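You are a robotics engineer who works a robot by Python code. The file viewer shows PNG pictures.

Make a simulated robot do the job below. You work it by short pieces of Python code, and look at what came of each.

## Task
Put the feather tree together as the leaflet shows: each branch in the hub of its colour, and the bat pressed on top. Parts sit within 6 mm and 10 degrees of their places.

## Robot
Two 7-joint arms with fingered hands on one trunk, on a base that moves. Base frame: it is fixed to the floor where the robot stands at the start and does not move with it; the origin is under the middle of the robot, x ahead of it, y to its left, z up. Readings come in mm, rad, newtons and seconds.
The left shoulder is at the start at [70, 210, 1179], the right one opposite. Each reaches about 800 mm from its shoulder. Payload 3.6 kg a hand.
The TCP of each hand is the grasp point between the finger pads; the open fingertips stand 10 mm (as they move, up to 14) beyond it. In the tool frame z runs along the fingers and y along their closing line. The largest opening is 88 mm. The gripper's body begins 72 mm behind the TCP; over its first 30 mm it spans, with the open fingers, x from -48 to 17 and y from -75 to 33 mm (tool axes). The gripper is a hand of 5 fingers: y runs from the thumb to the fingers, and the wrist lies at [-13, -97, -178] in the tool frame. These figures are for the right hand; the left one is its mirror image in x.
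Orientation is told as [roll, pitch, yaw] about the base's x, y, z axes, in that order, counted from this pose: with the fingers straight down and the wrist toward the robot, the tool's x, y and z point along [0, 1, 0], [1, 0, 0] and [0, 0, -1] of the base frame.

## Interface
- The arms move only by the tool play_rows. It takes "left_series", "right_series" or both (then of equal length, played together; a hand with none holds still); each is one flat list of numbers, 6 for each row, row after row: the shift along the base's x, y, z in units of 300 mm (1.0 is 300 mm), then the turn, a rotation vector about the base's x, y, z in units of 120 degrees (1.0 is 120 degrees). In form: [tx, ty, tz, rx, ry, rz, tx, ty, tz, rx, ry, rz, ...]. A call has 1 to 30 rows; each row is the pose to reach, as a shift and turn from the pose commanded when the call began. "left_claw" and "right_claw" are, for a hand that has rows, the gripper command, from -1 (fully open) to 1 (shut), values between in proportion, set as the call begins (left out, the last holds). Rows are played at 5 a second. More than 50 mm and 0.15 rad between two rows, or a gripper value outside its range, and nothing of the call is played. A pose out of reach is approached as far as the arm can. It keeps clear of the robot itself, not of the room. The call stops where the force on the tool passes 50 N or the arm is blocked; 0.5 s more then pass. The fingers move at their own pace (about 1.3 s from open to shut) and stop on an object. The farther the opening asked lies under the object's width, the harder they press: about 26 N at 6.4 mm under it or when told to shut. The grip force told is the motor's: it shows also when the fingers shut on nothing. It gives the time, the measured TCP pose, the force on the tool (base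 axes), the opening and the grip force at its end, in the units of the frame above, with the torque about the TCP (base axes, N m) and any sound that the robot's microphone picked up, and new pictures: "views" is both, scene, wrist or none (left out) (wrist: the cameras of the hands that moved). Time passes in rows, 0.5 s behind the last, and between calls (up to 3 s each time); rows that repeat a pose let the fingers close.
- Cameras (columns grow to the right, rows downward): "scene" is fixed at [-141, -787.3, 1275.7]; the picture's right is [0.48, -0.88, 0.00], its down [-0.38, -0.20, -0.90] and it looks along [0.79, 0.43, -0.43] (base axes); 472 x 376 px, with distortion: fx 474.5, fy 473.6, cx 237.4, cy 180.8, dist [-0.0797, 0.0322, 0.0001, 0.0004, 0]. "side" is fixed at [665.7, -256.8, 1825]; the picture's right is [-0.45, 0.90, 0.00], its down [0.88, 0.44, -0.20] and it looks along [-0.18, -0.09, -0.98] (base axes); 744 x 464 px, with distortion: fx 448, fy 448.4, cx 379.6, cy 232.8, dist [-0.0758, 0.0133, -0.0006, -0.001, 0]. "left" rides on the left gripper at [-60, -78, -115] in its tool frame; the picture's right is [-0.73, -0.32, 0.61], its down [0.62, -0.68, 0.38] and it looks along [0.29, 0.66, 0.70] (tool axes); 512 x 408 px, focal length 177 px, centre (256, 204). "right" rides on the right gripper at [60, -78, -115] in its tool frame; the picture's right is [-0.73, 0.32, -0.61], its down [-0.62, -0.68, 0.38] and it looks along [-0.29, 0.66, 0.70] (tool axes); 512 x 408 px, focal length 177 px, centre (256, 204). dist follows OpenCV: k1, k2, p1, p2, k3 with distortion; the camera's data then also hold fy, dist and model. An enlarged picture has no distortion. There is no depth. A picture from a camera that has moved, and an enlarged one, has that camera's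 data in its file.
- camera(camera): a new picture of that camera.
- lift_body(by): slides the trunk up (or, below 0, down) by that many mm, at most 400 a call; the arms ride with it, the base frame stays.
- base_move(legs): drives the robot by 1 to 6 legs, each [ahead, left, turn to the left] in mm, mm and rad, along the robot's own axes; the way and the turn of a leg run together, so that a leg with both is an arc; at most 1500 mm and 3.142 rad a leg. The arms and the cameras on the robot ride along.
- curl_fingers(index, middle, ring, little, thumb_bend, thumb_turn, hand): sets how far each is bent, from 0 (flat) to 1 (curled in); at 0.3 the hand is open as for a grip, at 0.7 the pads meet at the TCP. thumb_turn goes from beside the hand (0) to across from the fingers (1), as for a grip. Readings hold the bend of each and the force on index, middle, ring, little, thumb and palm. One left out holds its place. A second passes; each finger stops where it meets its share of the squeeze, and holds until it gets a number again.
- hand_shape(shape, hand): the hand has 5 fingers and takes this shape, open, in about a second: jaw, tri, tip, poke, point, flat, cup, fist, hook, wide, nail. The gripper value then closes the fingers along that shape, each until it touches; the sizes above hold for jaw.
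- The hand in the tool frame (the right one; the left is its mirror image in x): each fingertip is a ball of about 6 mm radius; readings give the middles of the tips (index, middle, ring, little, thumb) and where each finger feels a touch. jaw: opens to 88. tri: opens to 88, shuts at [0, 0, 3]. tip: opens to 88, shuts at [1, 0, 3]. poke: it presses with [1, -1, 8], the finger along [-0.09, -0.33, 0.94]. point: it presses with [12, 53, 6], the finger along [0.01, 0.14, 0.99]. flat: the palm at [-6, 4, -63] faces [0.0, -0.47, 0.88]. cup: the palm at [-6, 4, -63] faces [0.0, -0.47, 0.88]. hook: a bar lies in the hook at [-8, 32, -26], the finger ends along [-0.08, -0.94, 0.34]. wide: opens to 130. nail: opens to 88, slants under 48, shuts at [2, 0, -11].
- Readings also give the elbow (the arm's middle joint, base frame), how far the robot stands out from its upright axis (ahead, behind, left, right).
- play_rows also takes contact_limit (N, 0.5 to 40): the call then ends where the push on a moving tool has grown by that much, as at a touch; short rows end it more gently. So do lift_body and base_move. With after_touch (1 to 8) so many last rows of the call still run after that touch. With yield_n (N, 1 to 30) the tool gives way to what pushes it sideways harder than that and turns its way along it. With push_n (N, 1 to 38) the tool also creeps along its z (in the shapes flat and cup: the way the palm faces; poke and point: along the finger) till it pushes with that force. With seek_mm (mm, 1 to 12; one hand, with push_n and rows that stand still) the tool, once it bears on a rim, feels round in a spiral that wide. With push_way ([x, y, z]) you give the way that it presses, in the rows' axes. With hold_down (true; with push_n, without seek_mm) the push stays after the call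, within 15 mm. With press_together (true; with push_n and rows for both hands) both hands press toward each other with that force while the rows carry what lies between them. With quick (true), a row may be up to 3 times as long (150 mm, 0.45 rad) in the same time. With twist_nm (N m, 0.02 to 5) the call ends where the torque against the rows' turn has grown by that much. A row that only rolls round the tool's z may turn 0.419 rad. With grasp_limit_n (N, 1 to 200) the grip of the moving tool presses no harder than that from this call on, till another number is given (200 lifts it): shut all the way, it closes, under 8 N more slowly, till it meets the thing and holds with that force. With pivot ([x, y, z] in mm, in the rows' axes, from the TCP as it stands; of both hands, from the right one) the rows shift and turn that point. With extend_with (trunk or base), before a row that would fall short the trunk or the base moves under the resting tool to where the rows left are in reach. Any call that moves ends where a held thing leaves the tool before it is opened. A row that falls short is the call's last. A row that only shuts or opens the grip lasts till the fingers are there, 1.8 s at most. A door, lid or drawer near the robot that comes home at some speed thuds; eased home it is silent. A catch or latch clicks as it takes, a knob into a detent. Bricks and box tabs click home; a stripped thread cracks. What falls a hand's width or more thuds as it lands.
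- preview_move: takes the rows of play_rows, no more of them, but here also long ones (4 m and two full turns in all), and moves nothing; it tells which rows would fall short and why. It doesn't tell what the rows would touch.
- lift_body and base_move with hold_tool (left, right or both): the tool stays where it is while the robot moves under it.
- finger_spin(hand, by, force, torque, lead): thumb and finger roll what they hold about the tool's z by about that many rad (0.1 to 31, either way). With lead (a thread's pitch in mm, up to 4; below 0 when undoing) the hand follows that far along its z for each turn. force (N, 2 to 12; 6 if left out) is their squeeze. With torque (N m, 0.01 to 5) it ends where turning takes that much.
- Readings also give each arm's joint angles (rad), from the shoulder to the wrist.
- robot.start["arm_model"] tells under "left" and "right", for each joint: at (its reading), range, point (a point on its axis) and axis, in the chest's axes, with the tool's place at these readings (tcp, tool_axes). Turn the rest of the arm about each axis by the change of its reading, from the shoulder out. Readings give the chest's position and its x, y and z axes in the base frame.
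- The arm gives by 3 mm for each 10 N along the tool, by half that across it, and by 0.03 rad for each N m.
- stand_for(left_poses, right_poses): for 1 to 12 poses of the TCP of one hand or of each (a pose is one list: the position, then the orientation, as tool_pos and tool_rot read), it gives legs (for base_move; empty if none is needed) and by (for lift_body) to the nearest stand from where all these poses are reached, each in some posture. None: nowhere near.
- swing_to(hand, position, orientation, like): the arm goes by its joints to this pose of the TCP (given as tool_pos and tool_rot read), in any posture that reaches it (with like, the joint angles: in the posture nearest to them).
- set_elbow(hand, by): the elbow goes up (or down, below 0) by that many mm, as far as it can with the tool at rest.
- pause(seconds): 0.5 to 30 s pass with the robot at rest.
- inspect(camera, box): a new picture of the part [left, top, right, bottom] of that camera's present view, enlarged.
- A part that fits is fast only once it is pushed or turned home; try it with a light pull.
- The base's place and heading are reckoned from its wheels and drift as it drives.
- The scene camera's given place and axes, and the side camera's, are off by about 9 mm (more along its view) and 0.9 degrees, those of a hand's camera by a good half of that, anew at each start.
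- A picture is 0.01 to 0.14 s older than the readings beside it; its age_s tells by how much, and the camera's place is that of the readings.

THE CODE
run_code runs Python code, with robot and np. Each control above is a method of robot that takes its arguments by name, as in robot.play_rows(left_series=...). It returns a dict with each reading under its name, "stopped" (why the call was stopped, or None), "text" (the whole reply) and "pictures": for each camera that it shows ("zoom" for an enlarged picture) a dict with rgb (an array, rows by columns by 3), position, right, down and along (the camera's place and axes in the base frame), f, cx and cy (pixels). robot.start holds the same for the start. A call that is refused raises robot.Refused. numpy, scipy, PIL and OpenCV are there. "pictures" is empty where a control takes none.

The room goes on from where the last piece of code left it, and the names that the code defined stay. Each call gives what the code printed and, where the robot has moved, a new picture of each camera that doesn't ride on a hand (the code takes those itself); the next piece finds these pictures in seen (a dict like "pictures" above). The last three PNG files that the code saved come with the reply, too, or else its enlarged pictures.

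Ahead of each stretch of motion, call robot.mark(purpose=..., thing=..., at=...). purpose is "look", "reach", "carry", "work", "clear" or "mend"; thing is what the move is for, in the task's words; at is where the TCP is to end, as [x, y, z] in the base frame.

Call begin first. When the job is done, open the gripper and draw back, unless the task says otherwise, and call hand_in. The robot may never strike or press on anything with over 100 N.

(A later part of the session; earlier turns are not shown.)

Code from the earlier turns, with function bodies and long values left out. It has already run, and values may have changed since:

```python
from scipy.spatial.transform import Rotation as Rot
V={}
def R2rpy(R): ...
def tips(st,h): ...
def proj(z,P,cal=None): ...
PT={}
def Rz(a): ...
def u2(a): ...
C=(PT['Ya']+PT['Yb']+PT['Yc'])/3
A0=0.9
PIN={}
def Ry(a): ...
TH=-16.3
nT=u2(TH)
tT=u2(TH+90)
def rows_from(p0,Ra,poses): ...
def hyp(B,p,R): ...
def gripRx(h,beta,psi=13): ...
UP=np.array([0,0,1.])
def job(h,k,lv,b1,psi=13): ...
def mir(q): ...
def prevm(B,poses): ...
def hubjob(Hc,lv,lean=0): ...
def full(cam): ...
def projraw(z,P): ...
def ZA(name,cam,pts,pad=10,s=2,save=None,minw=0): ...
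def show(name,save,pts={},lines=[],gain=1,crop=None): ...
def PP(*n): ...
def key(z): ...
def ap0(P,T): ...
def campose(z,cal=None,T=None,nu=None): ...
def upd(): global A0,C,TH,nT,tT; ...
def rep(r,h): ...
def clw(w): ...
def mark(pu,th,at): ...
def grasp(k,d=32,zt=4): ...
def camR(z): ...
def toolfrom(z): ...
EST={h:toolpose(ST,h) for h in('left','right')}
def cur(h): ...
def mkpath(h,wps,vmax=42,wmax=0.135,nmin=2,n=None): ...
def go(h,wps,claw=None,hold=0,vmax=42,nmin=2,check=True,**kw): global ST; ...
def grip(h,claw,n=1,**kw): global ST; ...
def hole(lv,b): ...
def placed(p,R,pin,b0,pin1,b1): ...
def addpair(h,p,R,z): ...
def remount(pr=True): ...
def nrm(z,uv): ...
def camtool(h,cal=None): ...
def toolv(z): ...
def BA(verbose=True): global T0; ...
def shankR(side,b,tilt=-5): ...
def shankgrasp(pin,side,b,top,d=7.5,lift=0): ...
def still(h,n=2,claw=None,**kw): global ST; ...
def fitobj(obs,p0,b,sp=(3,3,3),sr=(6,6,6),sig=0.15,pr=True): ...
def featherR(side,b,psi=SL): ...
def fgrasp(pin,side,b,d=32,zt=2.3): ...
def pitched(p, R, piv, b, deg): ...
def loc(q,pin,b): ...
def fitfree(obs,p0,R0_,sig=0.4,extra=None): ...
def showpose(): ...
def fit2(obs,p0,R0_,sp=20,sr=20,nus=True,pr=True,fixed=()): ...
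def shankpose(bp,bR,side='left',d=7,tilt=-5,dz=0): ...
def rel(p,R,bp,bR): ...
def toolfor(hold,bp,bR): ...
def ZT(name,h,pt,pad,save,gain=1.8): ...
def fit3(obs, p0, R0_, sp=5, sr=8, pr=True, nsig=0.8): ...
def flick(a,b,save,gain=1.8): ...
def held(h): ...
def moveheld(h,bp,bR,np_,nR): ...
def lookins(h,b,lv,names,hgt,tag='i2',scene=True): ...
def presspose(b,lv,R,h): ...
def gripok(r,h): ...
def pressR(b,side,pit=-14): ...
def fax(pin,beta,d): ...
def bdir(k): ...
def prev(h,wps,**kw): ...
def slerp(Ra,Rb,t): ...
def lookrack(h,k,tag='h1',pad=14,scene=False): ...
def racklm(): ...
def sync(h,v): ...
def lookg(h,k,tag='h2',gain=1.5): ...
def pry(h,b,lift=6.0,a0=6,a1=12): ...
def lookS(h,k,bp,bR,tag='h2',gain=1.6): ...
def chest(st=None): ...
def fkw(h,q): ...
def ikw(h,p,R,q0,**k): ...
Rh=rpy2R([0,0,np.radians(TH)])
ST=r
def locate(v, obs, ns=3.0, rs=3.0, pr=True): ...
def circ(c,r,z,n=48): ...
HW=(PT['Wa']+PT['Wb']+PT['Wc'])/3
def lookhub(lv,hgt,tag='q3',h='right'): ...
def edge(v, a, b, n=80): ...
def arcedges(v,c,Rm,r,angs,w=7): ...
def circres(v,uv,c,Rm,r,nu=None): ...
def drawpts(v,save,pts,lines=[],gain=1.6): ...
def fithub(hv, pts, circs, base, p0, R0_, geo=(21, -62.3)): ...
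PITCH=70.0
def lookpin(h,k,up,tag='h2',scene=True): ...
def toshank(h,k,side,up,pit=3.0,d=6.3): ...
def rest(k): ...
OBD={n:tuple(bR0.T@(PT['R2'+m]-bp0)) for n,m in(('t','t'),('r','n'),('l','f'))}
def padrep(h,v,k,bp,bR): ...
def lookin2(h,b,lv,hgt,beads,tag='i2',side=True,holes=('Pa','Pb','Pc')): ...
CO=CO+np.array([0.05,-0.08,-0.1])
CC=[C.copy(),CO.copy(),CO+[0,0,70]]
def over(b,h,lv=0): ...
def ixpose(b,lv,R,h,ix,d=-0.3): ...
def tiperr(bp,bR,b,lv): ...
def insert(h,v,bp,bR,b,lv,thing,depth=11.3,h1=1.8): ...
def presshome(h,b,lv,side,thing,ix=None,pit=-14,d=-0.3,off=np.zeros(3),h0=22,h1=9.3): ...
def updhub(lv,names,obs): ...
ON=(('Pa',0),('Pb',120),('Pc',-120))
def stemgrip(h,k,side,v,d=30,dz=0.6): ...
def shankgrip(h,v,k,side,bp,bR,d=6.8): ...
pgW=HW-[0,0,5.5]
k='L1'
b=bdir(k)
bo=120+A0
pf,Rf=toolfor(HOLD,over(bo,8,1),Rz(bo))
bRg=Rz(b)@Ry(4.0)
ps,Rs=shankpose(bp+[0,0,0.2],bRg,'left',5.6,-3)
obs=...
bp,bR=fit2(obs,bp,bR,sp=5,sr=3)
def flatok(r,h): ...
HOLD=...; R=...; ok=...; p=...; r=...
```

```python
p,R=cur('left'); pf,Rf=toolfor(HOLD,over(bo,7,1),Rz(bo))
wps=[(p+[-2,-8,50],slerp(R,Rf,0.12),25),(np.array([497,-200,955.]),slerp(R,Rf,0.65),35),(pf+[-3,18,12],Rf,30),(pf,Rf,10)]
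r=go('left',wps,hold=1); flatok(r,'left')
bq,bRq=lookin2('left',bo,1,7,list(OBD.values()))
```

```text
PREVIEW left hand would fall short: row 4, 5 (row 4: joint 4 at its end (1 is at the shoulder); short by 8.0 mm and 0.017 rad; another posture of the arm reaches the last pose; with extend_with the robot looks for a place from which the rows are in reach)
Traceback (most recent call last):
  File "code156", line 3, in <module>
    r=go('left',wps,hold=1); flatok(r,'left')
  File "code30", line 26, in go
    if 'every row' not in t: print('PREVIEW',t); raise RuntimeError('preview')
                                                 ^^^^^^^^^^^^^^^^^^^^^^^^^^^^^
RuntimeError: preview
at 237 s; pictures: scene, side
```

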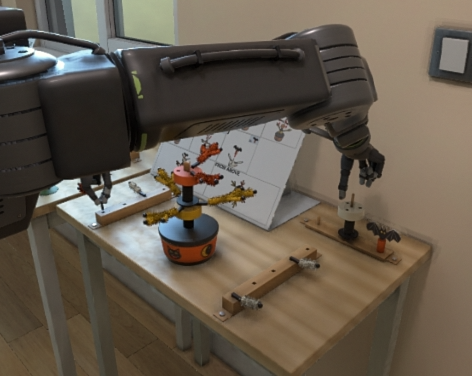

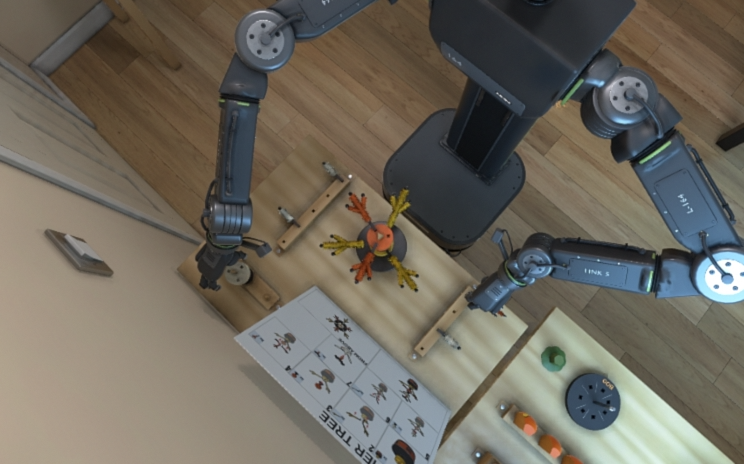

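```python
wps=[(p+[8,-6,50],slerp(R,Rf,0.05),25),(np.array([535,-170,945.]),slerp(R,Rf,0.35),35),(np.array([515,-255,978.]),slerp(R,Rf,0.8),35),(pf+[2,12,10],Rf,30),(pf,Rf,10)]
r=go('left',wps,hold=1); flatok(r,'left')
bq,bRq=lookin2('left',bo,1,7,list(OBD.values()))
```

```text
left t 241.1 pos [ 499.  -310.3  965.7] rot [ 0.3 -2.6 30.3] F [-0.1, 1.3, -0.1] Tq [0.01, 0.0, -0.04] w 1.5 g 9.4 ff [3.8, 4.3, 0.0, 0.1, 8.1, 0.1] q [2.218, 0.033, -2.278, 2.047, 1.557, -1.332, 2.62]  
   > left joints allow a turn about the tool's z of: [1.745, -1.222]
   rows 14 reading-target [ 1.2 -0.8  0.3] [ 0.06 -0.04 -0.31]
touch-tip [[-0.7, -4.3, -1.0], [0.1, -3.3, 0.4], [0.1, 4.1, 0.1]]
at 241 s; pictures: scene, side, a.png, b.png, c.png
```

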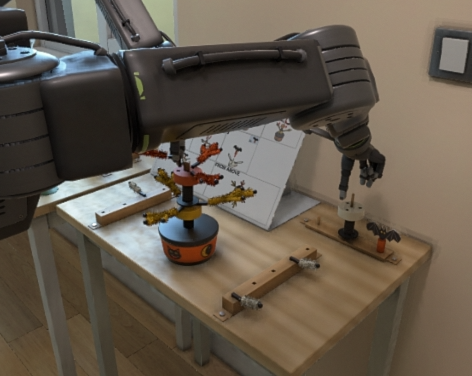

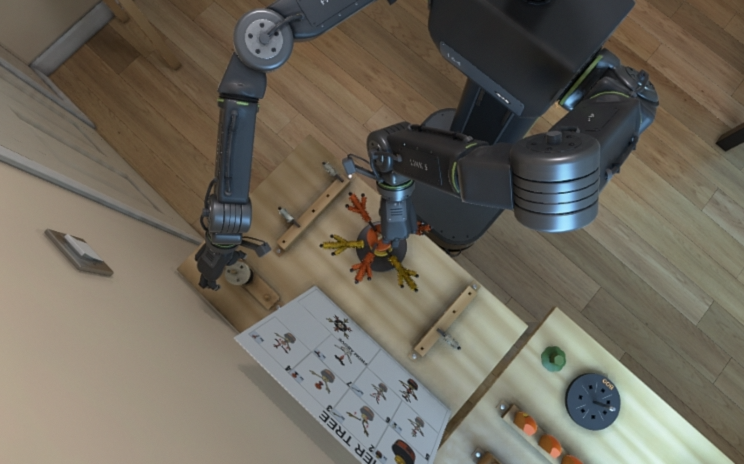

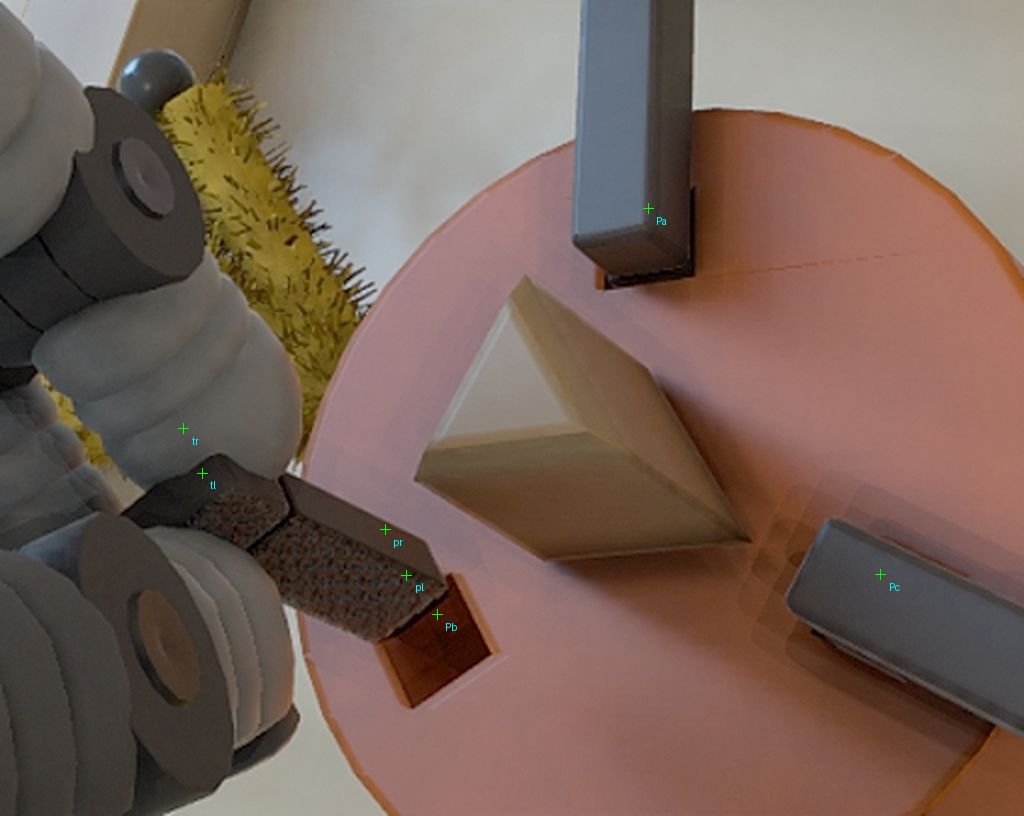

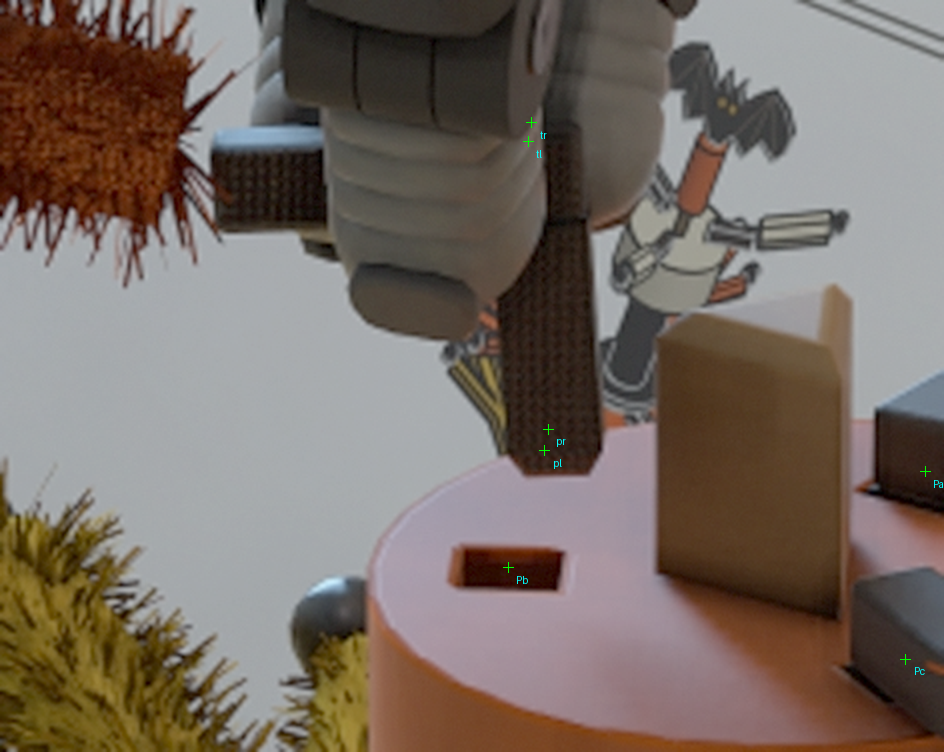

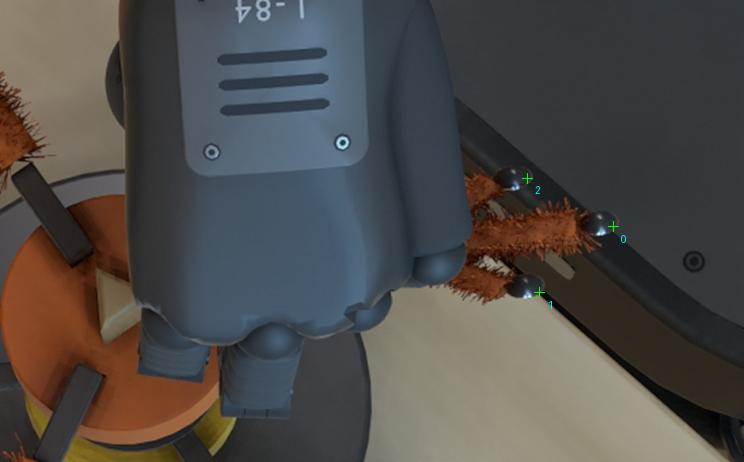

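```python
obs=[('i2','Pb',(434.5,642.5),0.25),('i2','Pa',(646,238),0.8),('i2','tr',(219,452),0.4),('i2','jr',(282,474),0.3),('i2','jl',(292,513),0.3),('i2','jol',(249,551),0.3),('i2','pr',(427,541)),('i2','pl',(447,590)),('i2','pol',(376,643)),
('i2s','pl',(603,449),0.3),('i2s','pol',(507,452),0.3),('i2s','cl',(590,474),0.3),('i2s','col',(523,475),0.3),('i2s','jl',(587,218),0.4),('i2s','bfl',(217,233),0.5),
('i2t',OBD['t'],(600,224),1.0),('i2t',OBD['l'],(512,179),1.2),('i2t',OBD['r'],(526,287),1.2)]
bp,bR=fit3(obs,bq,bRq); print(tiperr(bp,bR,bo,1),bo)
```

```text
origin [ 502.15 -316.91  962.83] tip [ 502.1  -317.15  943.03] yaw,pitch(tip down),roll [121.14   0.51   0.47] narrow 0.59 sd [0.34 0.31 0.24 0.8  0.53 0.65] 
  res/sig [-0.4 -0.  -0.2 -0.2  0.6 -1.4 -0.4 -1.   1.4 -0.1 -3.8  3.1  0.3  1.   0.5 -0.8  1.1 -1.3 -1.2  0.4  0.4  0.1 -0.9 -0.2  0.3 -0.2 -0.4  0.5  0.9
 -1.  -0.4 -0.   0.1 -0.1 -0.4 -0.2]
[-3.4   1.41  7.47] 121.20292550197892
at 241 s; pictures: none, as the robot has not moved
```

```python
sync('left','i2'); p,R=moveheld('left',bp,bR,over(bo,2.4,1),Rz(bo))
r=go('left',[(p,R,3)]); 
bq,bRq=lookin2('left',bo,1,2.4,[],side=False)
```

```text
left t 242.2 pos [ 498.3 -308.3  960.7] rot [ 1.  -3.1 30.4] F [-0.4, -0.3, -0.6] Tq [-0.01, -0.03, 0.01] w 1.5 g 10.6 ff [3.8, 4.4, 0.0, 0.1, 8.2, 0.0] q [2.213, 0.028, -2.286, 2.053, 1.548, -1.335, 2.627]  
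   > left joints allow a turn about the tool's z of: [1.745, -1.047]
   rows 4 reading-target [0.4 0.4 0.4] [ 0.15  0.03 -0.23]
at 242 s; pictures: scene, side, a.png, b.png
```

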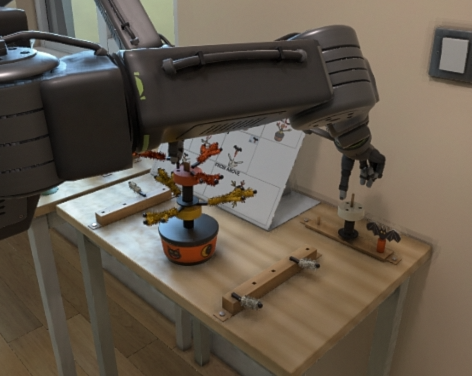

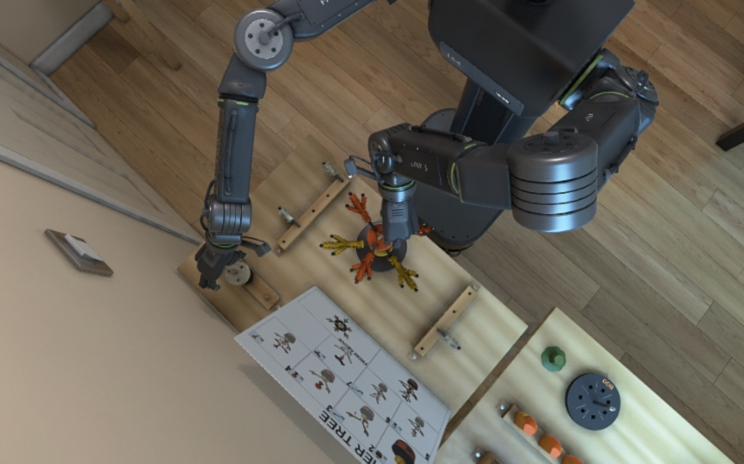

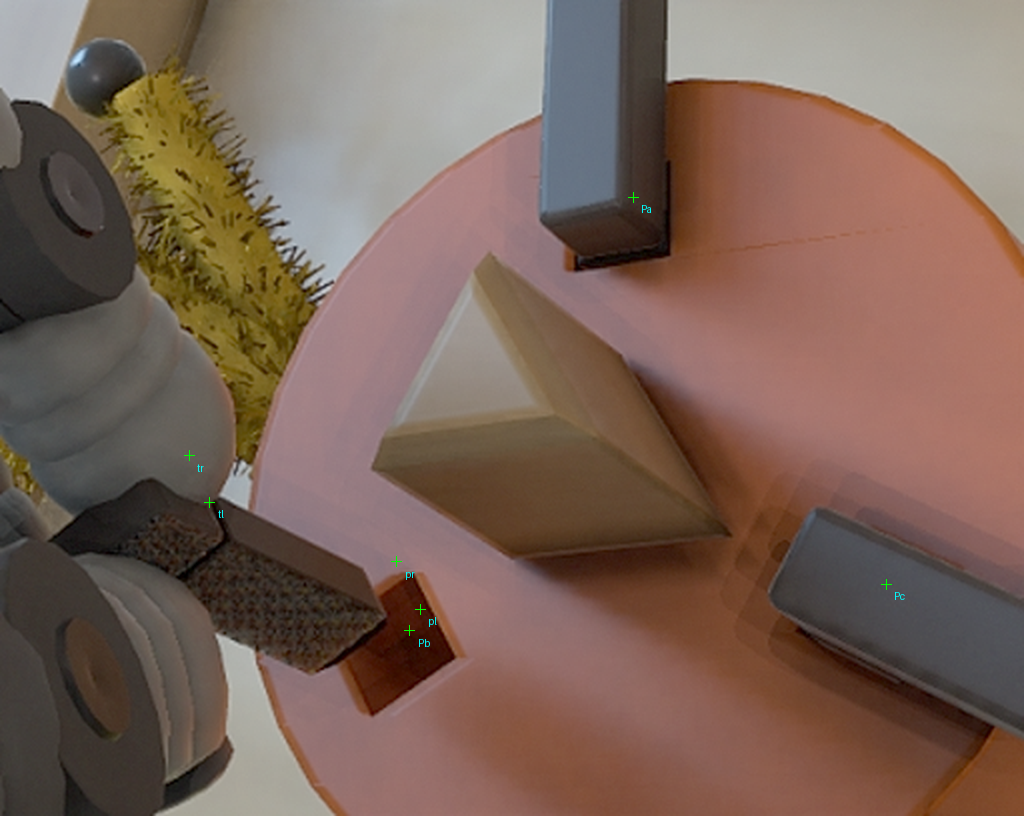

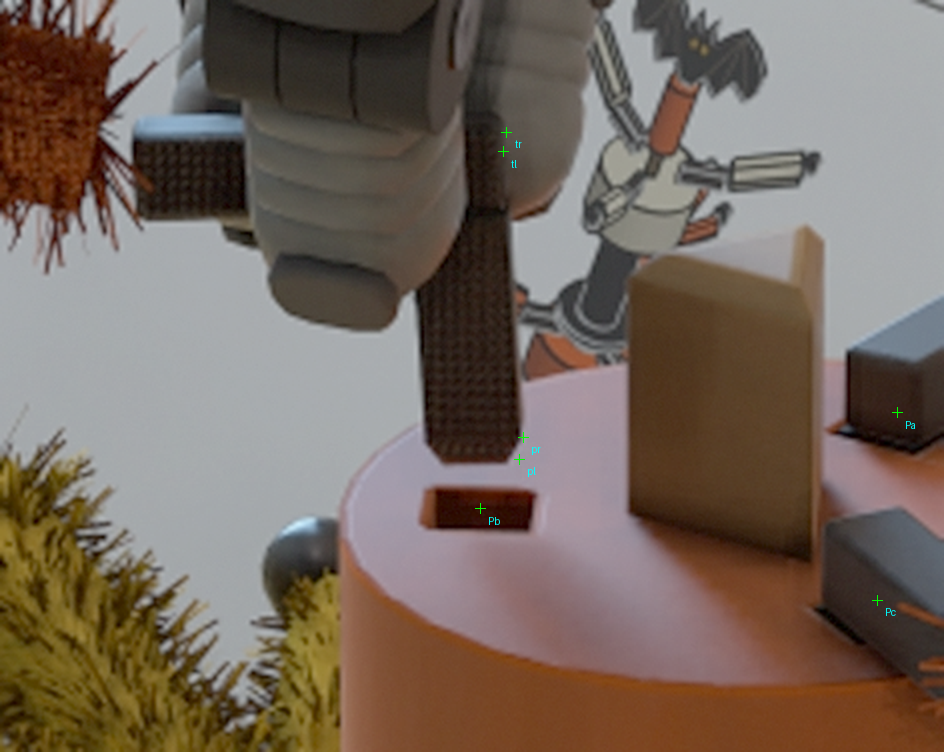

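```python
obs=[('i2','Pb',(395,645),0.25),('i2','Pa',(618,216),0.8),('i2','tr',(151,478),0.4),('i2','jr',(216,497),0.3),('i2','jl',(227,538),0.3),('i2','jol',(183,578),0.3),('i2','pr',(364,569)),('i2','pl',(385,620)),('i2','pol',(311,674)),
('i2s','pl',(523,438),0.3),('i2s','pol',(426,440),0.3),('i2s','cl',(508,462),0.3),('i2s','col',(442,463),0.3),('i2s','jl',(508,208),0.4),('i2s','bfl',(139,219),0.5)]
bp,bR=fit3(obs,bq,bRq,sr=2); e=tiperr(bp,bR,bo,1); print(e)
if np.hypot(e[0],e[1])<1.6:
    r=insert('left','i2',bp,bR,bo,1,'orange branch',depth=11.8,h1=min(1.8,e[2]-0.5))
    bq,bRq=lookin2('left',bo,1,-11.3,[],side=False)
```

```text
origin [ 501.64 -313.45  959.01] tip [ 501.57 -313.25  939.21] yaw,pitch(tip down),roll [122.22  -0.59  -0.16] narrow 0.59 sd [0.35 0.33 0.25 0.76 0.58 1.42] 
  res/sig [-0.5  0.2 -0.1 -0.2  0.8 -1.7 -0.3 -0.7  1.5 -0.  -3.8  3.2  0.2  1.   0.6 -1.1  1.4 -1.  -1.4  0.3  0.4 -0.  -0.9 -0.2  0.2 -0.3 -0.1  0.6  1.
 -0.9]
[ 0.22 -0.16  3.65]
left t 244.1 pos [ 497.8 -306.   945.1] rot [ 0.2 -3.1 29.5] F [0.8, -0.2, 0.3] Tq [-0.01, 0.0, 0.04] w 1.9 g 10.3 ff [4.0, 4.4, 0.0, 0.0, 8.4, 0.0] q [2.182, 0.019, -2.311, 2.068, 1.492, -1.314, 2.674]  
   > left joints allow a turn about the tool's z of: [1.745, -1.047]
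   rows 7 reading-target [-0.5  2.1 -0.3] [ 0.05 -0.21 -0.17]
touch-tip z [-1.1, -0.2, 0.1]
at 244 s; pictures: scene, side, a.png, b.png
```

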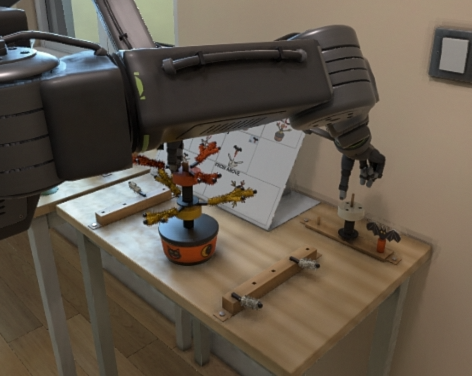

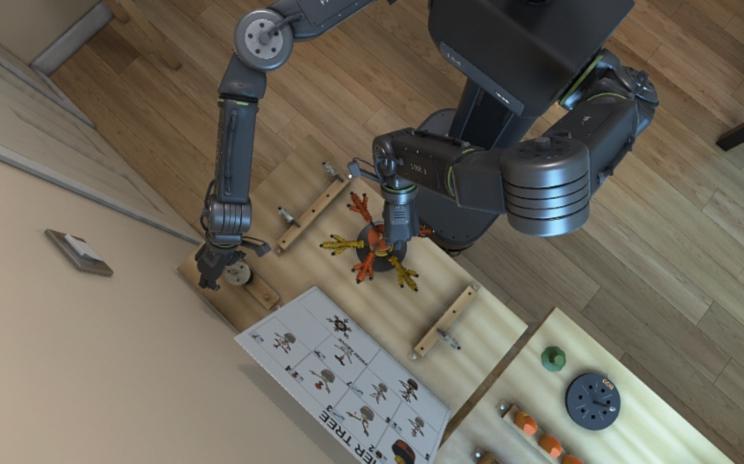

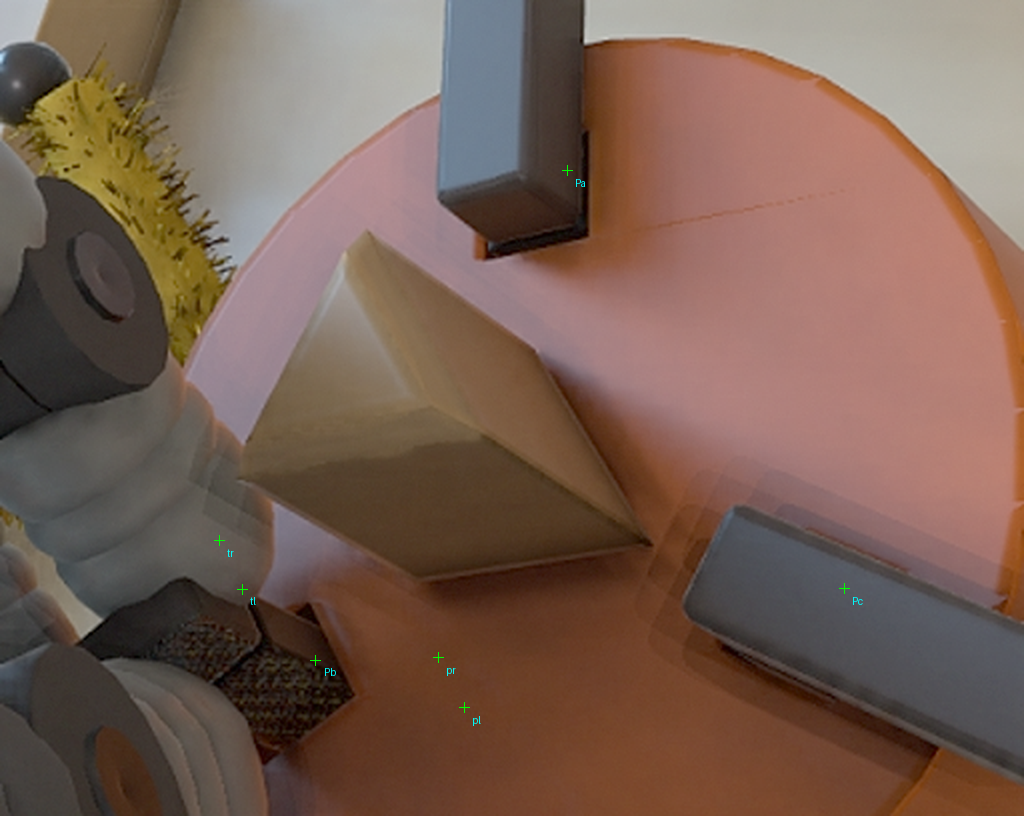

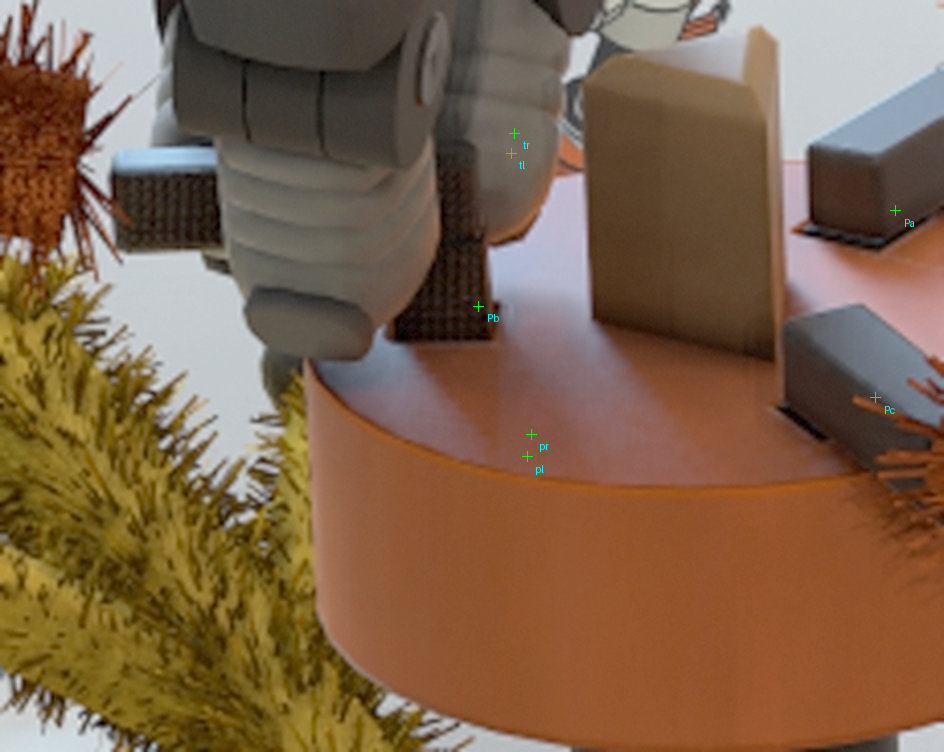

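```python
CC[1]=CO.copy()
for n,a in ON: PT[n]=CO+17*u2(A0+a)
print(proj(V['i2s'],PT['Pb']))
locate('i2',[('Pb',(290.5,682.5)),('Pa',(532,195.5))],ns=1.2,rs=1.5); sync('left','i2')
r=presshome('left',bo,1,'left','orange branch',pit=-11,d=1.3,h0=21.5)
bq,bRq=lookin2('left',bo,1,-16.3,[],side=False)
print(r['left_fingertips'],r.get('left_touch'))
```

```text
[444.43 321.27]
nu [ 0.3  0.2 -0.2 -0.   0.2  0.3] res [-1.  -0.4  1.   0.4] tool [ 497.05 -306.65  945.68]
left t 246.5 pos [ 495.4 -306.3  961.2] rot [11.1 -3.9 30.3] F [0.6, 0.3, 0.9] Tq [-0.03, -0.02, 0.0] w 12.9 g 0.0 ff [0.0, 0.1, 0.1, 0.0, 0.0, 0.0] q [2.194, -0.044, -2.293, 1.934, 1.696, -1.41, 2.443]  
   > left joints allow a turn about the tool's z of: [1.745, -0.524]
   rows 5 reading-target [ 0.9 -0.  -0.9] [ 0.01  0.04 -0.18]
left t 248.8 pos [ 495.2 -307.   949.8] rot [11.1 -3.9 30.3] F [-0.6, -0.1, -0.2] Tq [0.02, -0.03, 0.0] w 0.2 g 10.2 ff [0.0, 0.0, 0.0, 0.0, 0.0, 0.0] q [2.164, -0.059, -2.306, 1.923, 1.681, -1.401, 2.463]  
   > left joints allow a turn about the tool's z of: [1.745, -0.524]
   rows 7 reading-target [ 0.7 -0.7  1.9] [ 0.01  0.04 -0.18]
[[-7.2, -0.8, 2.3], [7.9, 1.1, 2.0], [21.0, -4.0, -54.0], [31.1, -5.6, -59.1], [0.7, -4.0, 1.7]] None
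at 249 s; pictures: scene, side, a.png, b.png
```

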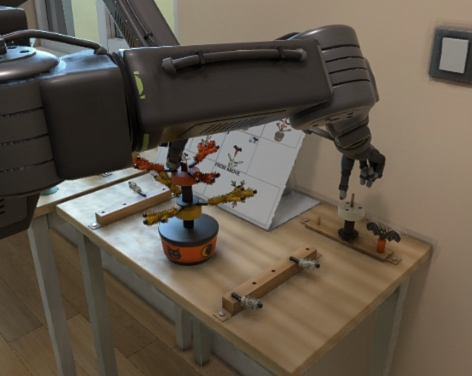

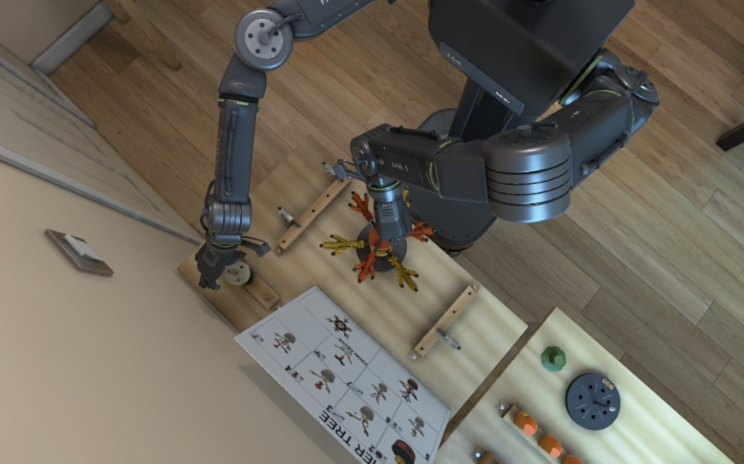

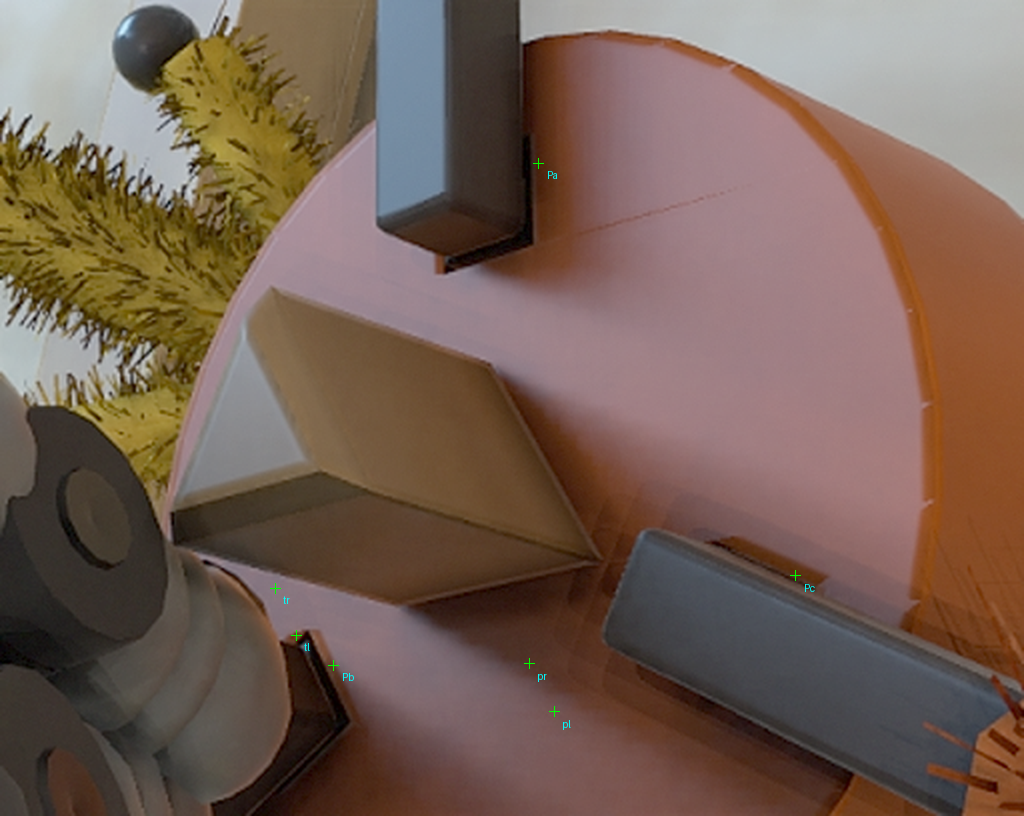

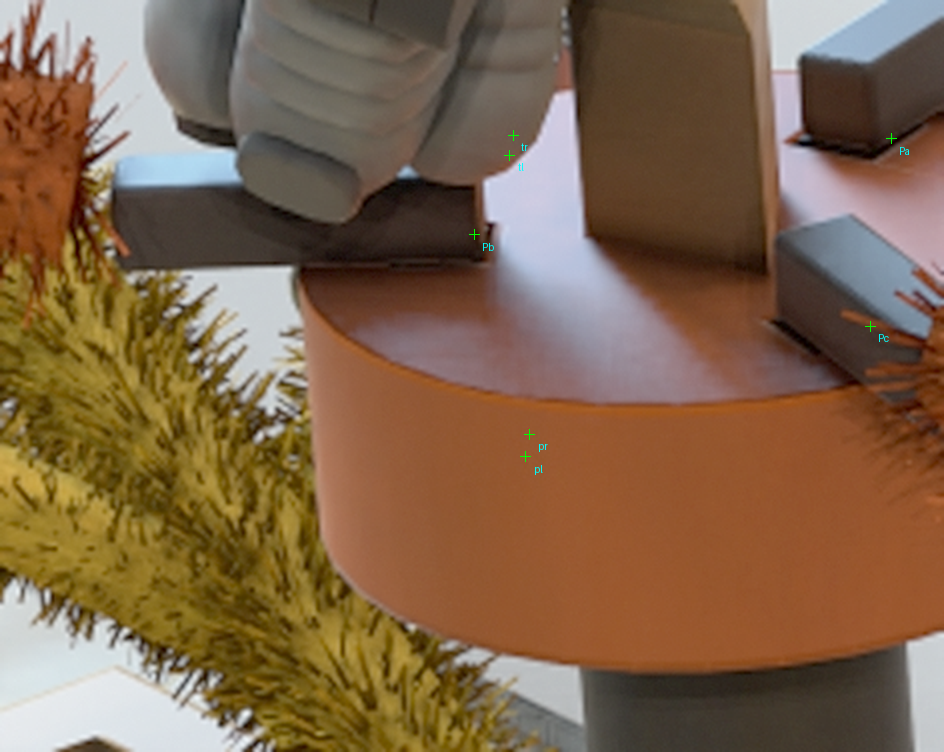

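```python
k='L3'; b=bdir(k); pg,Rg=fgrasp(PIN[k],'left',b,32)
p,R=cur('left')
wps=[(p+[0,2,28],R,16),(np.array([550,-205,965.]),slerp(R,Rg,0.55)),(np.array([613,-118,880.]),Rg),(pg-22*Rg[:,2],Rg,22)]
mark('clear','orange branch',wps[-1][0])
r=go('left',wps,claw=clw(21),hold=1)
z=ZA('scO','scene',[C+[0,0,95],C-[0,0,10]],6,2); show('scO','b.png',lines=[circ(CO,26,CO[2])],gain=1.5)
z=ZA('sdO','side',[C+[0,0,70]+50*u2(a) for a in(0,90,180,270)],4,1); show('sdO','c.png',lines=[circ(CO,26,CO[2])],gain=1.2)
t=tips(ST,'right')
z=ZA('rW','right',[HW+30*tT,HW-30*tT,HW-[0,0,75]+25*tT,t[0],t[1],t[4]],10,2)
show('rW','a.png',{k:PT[k] for k in ['Wa','Wb','Wc']}|{'I':t[0],'M':t[1],'T':t[4]},gain=1.3)
```

```text
left t 253.1 pos [ 625.  -101.5  817.9] rot [ 12.5  -3.7 -16.9] F [0.0, -0.1, 0.3] Tq [0.02, 0.01, 0.01] w 18.7 g 0.1 ff [0.0, 0.0, 0.0, 0.0, 0.1, 0.0] q [1.662, 1.0, -2.302, 2.007, 0.396, -0.974, 1.525]  
   > left joints allow a turn about the tool's z of: [0.698, -1.222]
   rows 16 reading-target [0.3 0.3 1. ] [-0.22  0.25 -0.22]
at 253 s; pictures: scene, side, b.png, c.png, a.png
```

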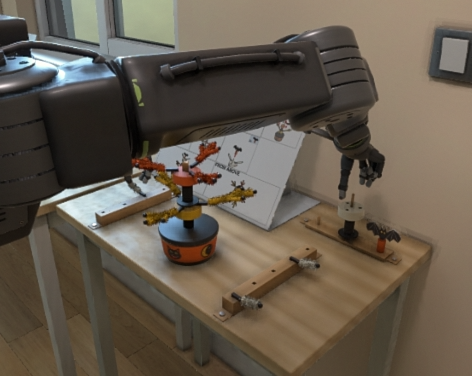

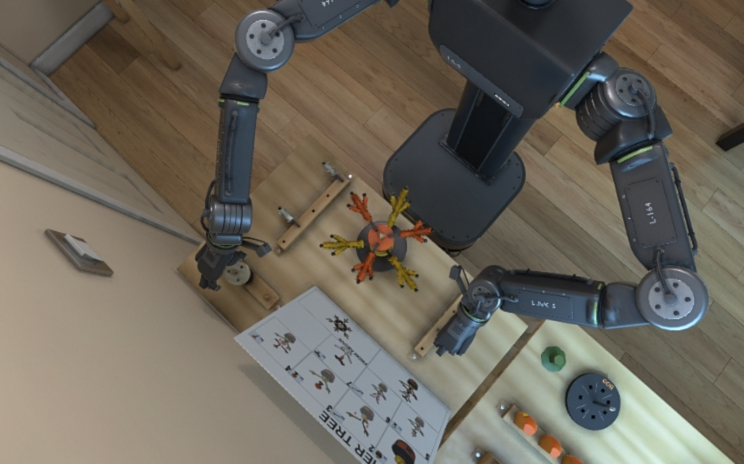

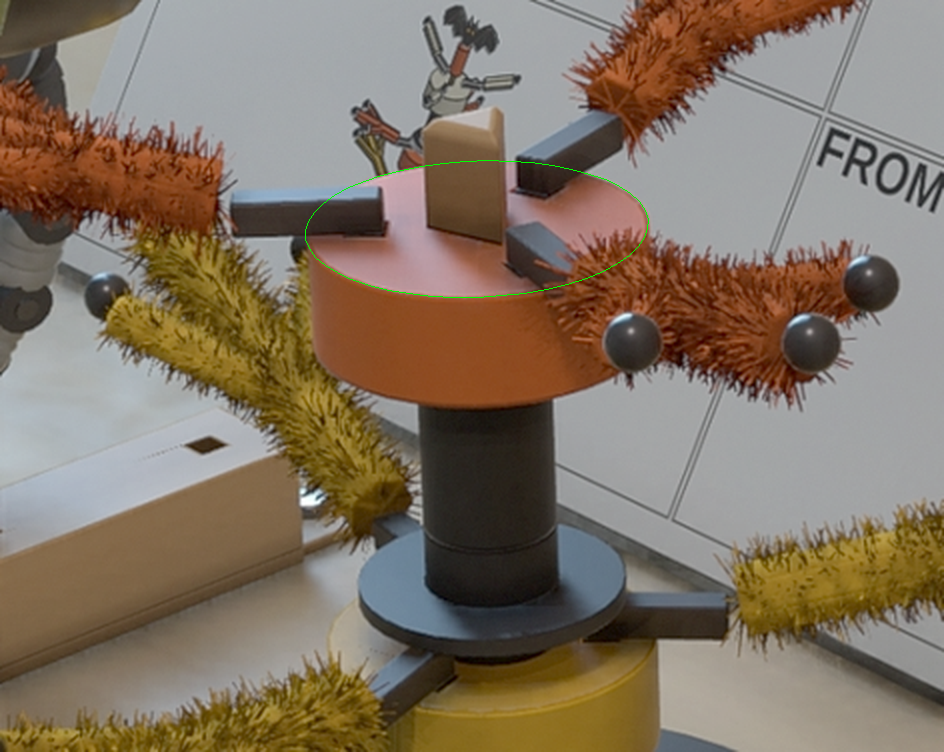

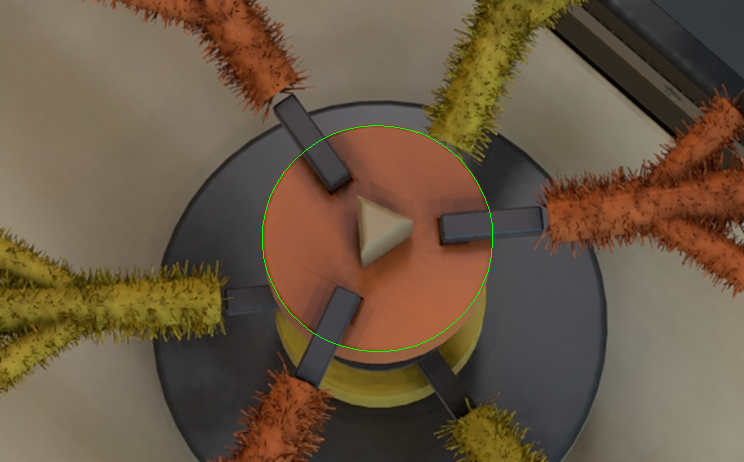

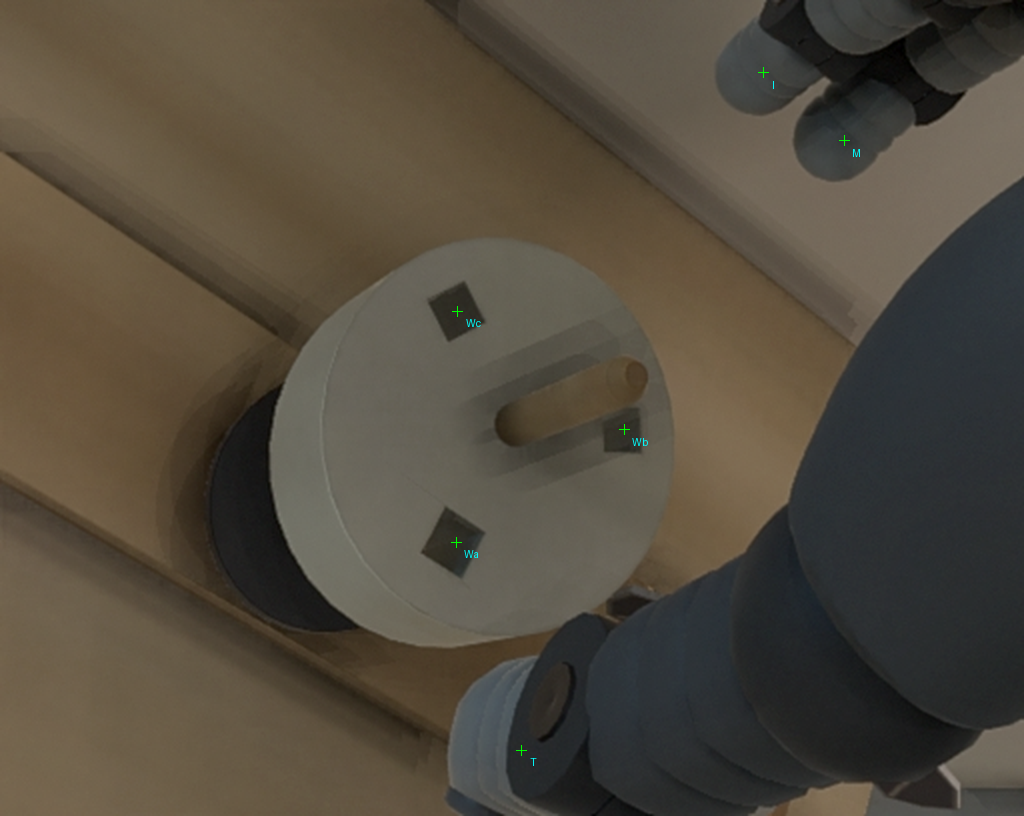

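```python
pt,Rt=locate('rW',[('Wc',(456,311)),('Wa',(453,541)),('Wb',(622,431))],ns=1.5,rs=1.5); sync('right','rW')
off=cur('right')[0]-np.array(ST['right_tool_pos'])
mark('reach','white hub',pgW)
r=go('right',[(pgW+[0,0,16],Rh,16),(pgW+0.6*nT,Rh,9)],claw=clw(66))
print('landed',np.array(r['right_tool_pos'])+off-pgW)
r=still('right',3,claw=1,grasp_limit_n=15); ok=gripok(r,'right')
EST['right']=(np.array(r['right_tool_pos'])+off,Rh)
p,R=cur('right'); HOLD=rel(p,R,HW,Rz(TH)); print(HOLD[0])
pf,Rf=toolfor(HOLD,CO+[0,0,70+24],Rz(A0))
t=tips(ST,'right'); ZA('q1s','scene',[HW+[0,0,40],HW-[0,0,75]+40*tT,HW-40*tT],6,2)
show('q1s','b.png',{k:PT[k] for k in ['Wa','Wb','Wc']},gain=1.6)
```

```text
nu [ 0.4 -0.  -0.2  0.2 -0.1 -0.3] res [-0.3  0.2  0.5  0.7 -0.1 -0.9] tool [ 708.27 -586.06  878.95]
right t 254.6 pos [ 709.7 -584.9  832.4] rot [  0.1   0.2 -16.2] F [0.1, -0.1, -0.7] Tq [0.01, 0.01, 0.0] w 62.4 g 0.0 ff [0.0, 0.0, 0.1, 0.0, 0.0, 0.1] q [1.525, 0.283, -2.14, 0.874, 1.374, -0.602, 0.915]  
   > right joints allow a turn about the tool's z of: [0.698, -0.175]
   rows 6 reading-target [1.5 0.3 0.5] [ 0.1   0.15 -0.25]
landed [ 3.49 -0.44 -1.27]
right t 256.4 pos [ 709.7 -584.8  832.5] rot [ -0.1   0.2 -16.2] F [-0.5, 0.4, -0.4] Tq [-0.01, 0.05, 0.0] w 42.6 g 15.2 ff [7.8, 6.5, 0.0, 0.0, 15.3, 0.0] q [1.525, 0.281, -2.14, 0.874, 1.375, -0.602, 0.915]  
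   > right joints allow a turn about the tool's z of: [0.698, -0.175]
   tips [[8.6, 29.2, 2.6], [-7.1, 28.3, 2.3], [-20.5, -6.5, -52.4], [-30.2, -7.0, -57.4], [0.0, -29.1, 3.4]] touch [[7.4, 24.9, 2.4], [-5.2, 25.7, 3.3], None, None, [0.1, -24.1, 3.0]] meanF [-0.28, 0.04, -0.06]
touch-tip z [-0.2, 1.0, -0.4]
[-0.64 -3.45 -6.67]
at 256 s; pictures: scene, side, b.png
```

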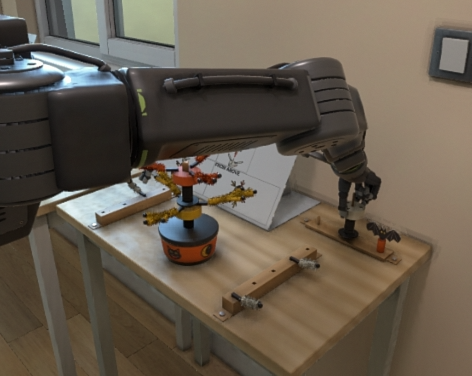

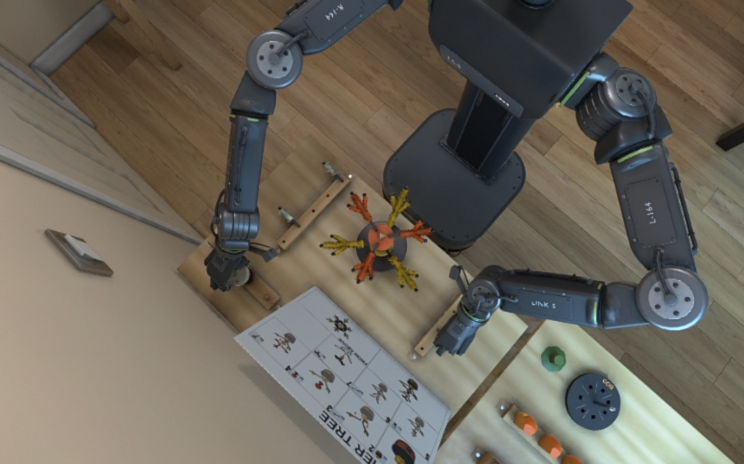

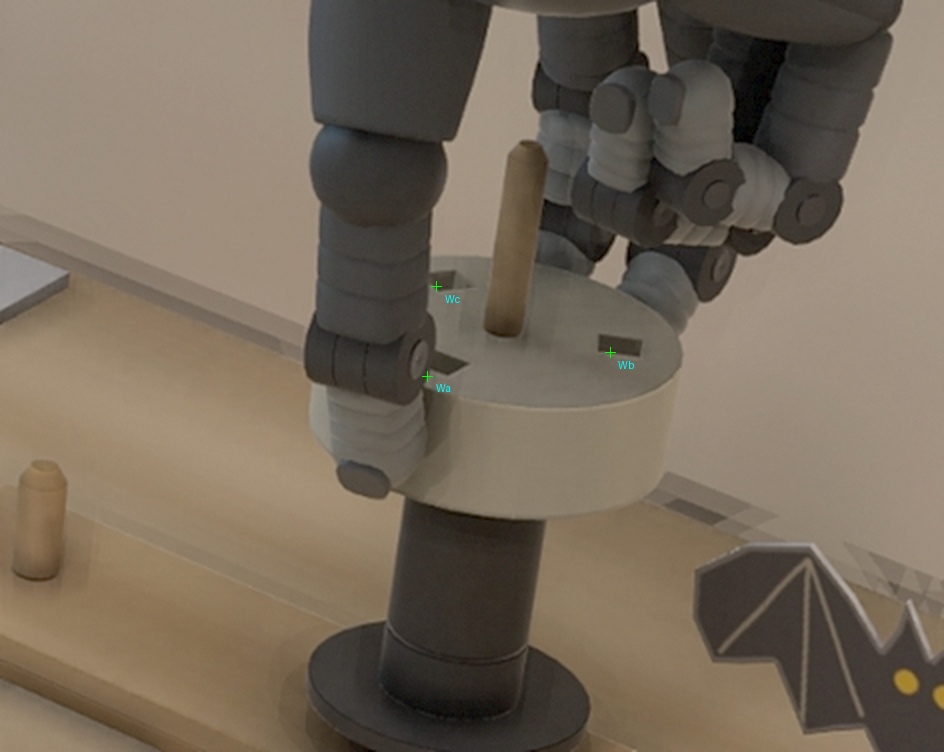

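```python
Qt=Rot.from_rotvec(tT*2.5,degrees=True).as_matrix(); print(Qt@UP)
p,R=cur('right'); HOLD=rel(p,R,HW+3.1*nT+[0,0,0.5],Qt@Rz(TH)); print(HOLD[0])
pf,Rf=toolfor(HOLD,CO+[0,0,70+24],Rz(A0)); print(pf,np.degrees(R2rpy(Rf)))
mark('carry','white hub',pf-[0,0,24])
r=go('right',[(p+[0,0,8],R,4),(p+[0,0,26],R,8)],contact_limit=8); ok=gripok(r,'right')
if not r['stopped']:
    p,R=cur('right')
    wps=[(p+[-6,3,30],R,25),(np.array([650,-520,985.]),slerp(R,Rf,0.3)),(np.array([570,-420,1050.]),slerp(R,Rf,0.75)),(pf+[6,-9,18],Rf),(pf,Rf,12)]
    r=go('right',wps,hold=1); gripok(r,'right')
    def lookhub(lv,hgt,tag='q3',h='right'):
        base=CC[lv]; hq=base+[0,0,PITCH+hgt]
        ZA(tag,h,circ(hq,27,hq[2],8)+circ(base,27,base[2],8),4,2)
        L=[circ(hq,26,hq[2]),circ(hq,21,hq[2]-62.6),circ(base,26,base[2])]
        show(tag,'a.png',lines=L,gain=1.4)
        ZA(tag+'s','scene',[hq+[0,0,10],base-[0,0,12]],5,2); show(tag+'s','b.png',lines=L,gain=1.6)
    lookhub(1,24)
```

```text
[ 0.04 -0.01  1.  ]
[-0.63 -0.35 -7.17]
[ 510.16 -325.32 1021.26] [ 0.   -2.5   1.11]
right t 258.2 pos [ 709.5 -585.7  858.2] rot [ -0.1   0.1 -16.2] F [-0.1, 0.6, -0.5] Tq [-0.01, -0.03, -0.01] w 42.5 g 15.6 ff [8.5, 6.5, 0.0, 0.0, 14.9, 0.0] q [1.578, 0.314, -2.124, 0.939, 1.37, -0.644, 0.92]  
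   > right joints allow a turn about the tool's z of: [0.873, -0.349]
   rows 6 reading-target [-1.6 -0.3  1.4] [-0.04  0.07 -0.25]
touch-tip z [0.6, 0.3, 0.6]
right t 261.6 pos [ 506.3 -322.5 1023.4] rot [ 0.  -2.3  0.7] F [0.4, 0.7, -0.7] Tq [-0.01, 0.0, 0.01] w 42.3 g 15.3 ff [8.1, 6.8, 0.0, 0.0, 14.4, 0.1] q [2.149, 0.258, -1.998, 2.082, 1.192, -1.059, 1.703]  
   > right joints allow a turn about the tool's z of: [1.396, -2.443]
   rows 15 reading-target [-3.9  2.8  2.1] [-0.01  0.21 -0.36]
touch-tip z [0.5, 0.8, 1.4]
at 262 s; pictures: scene, side, a.png, b.png
```

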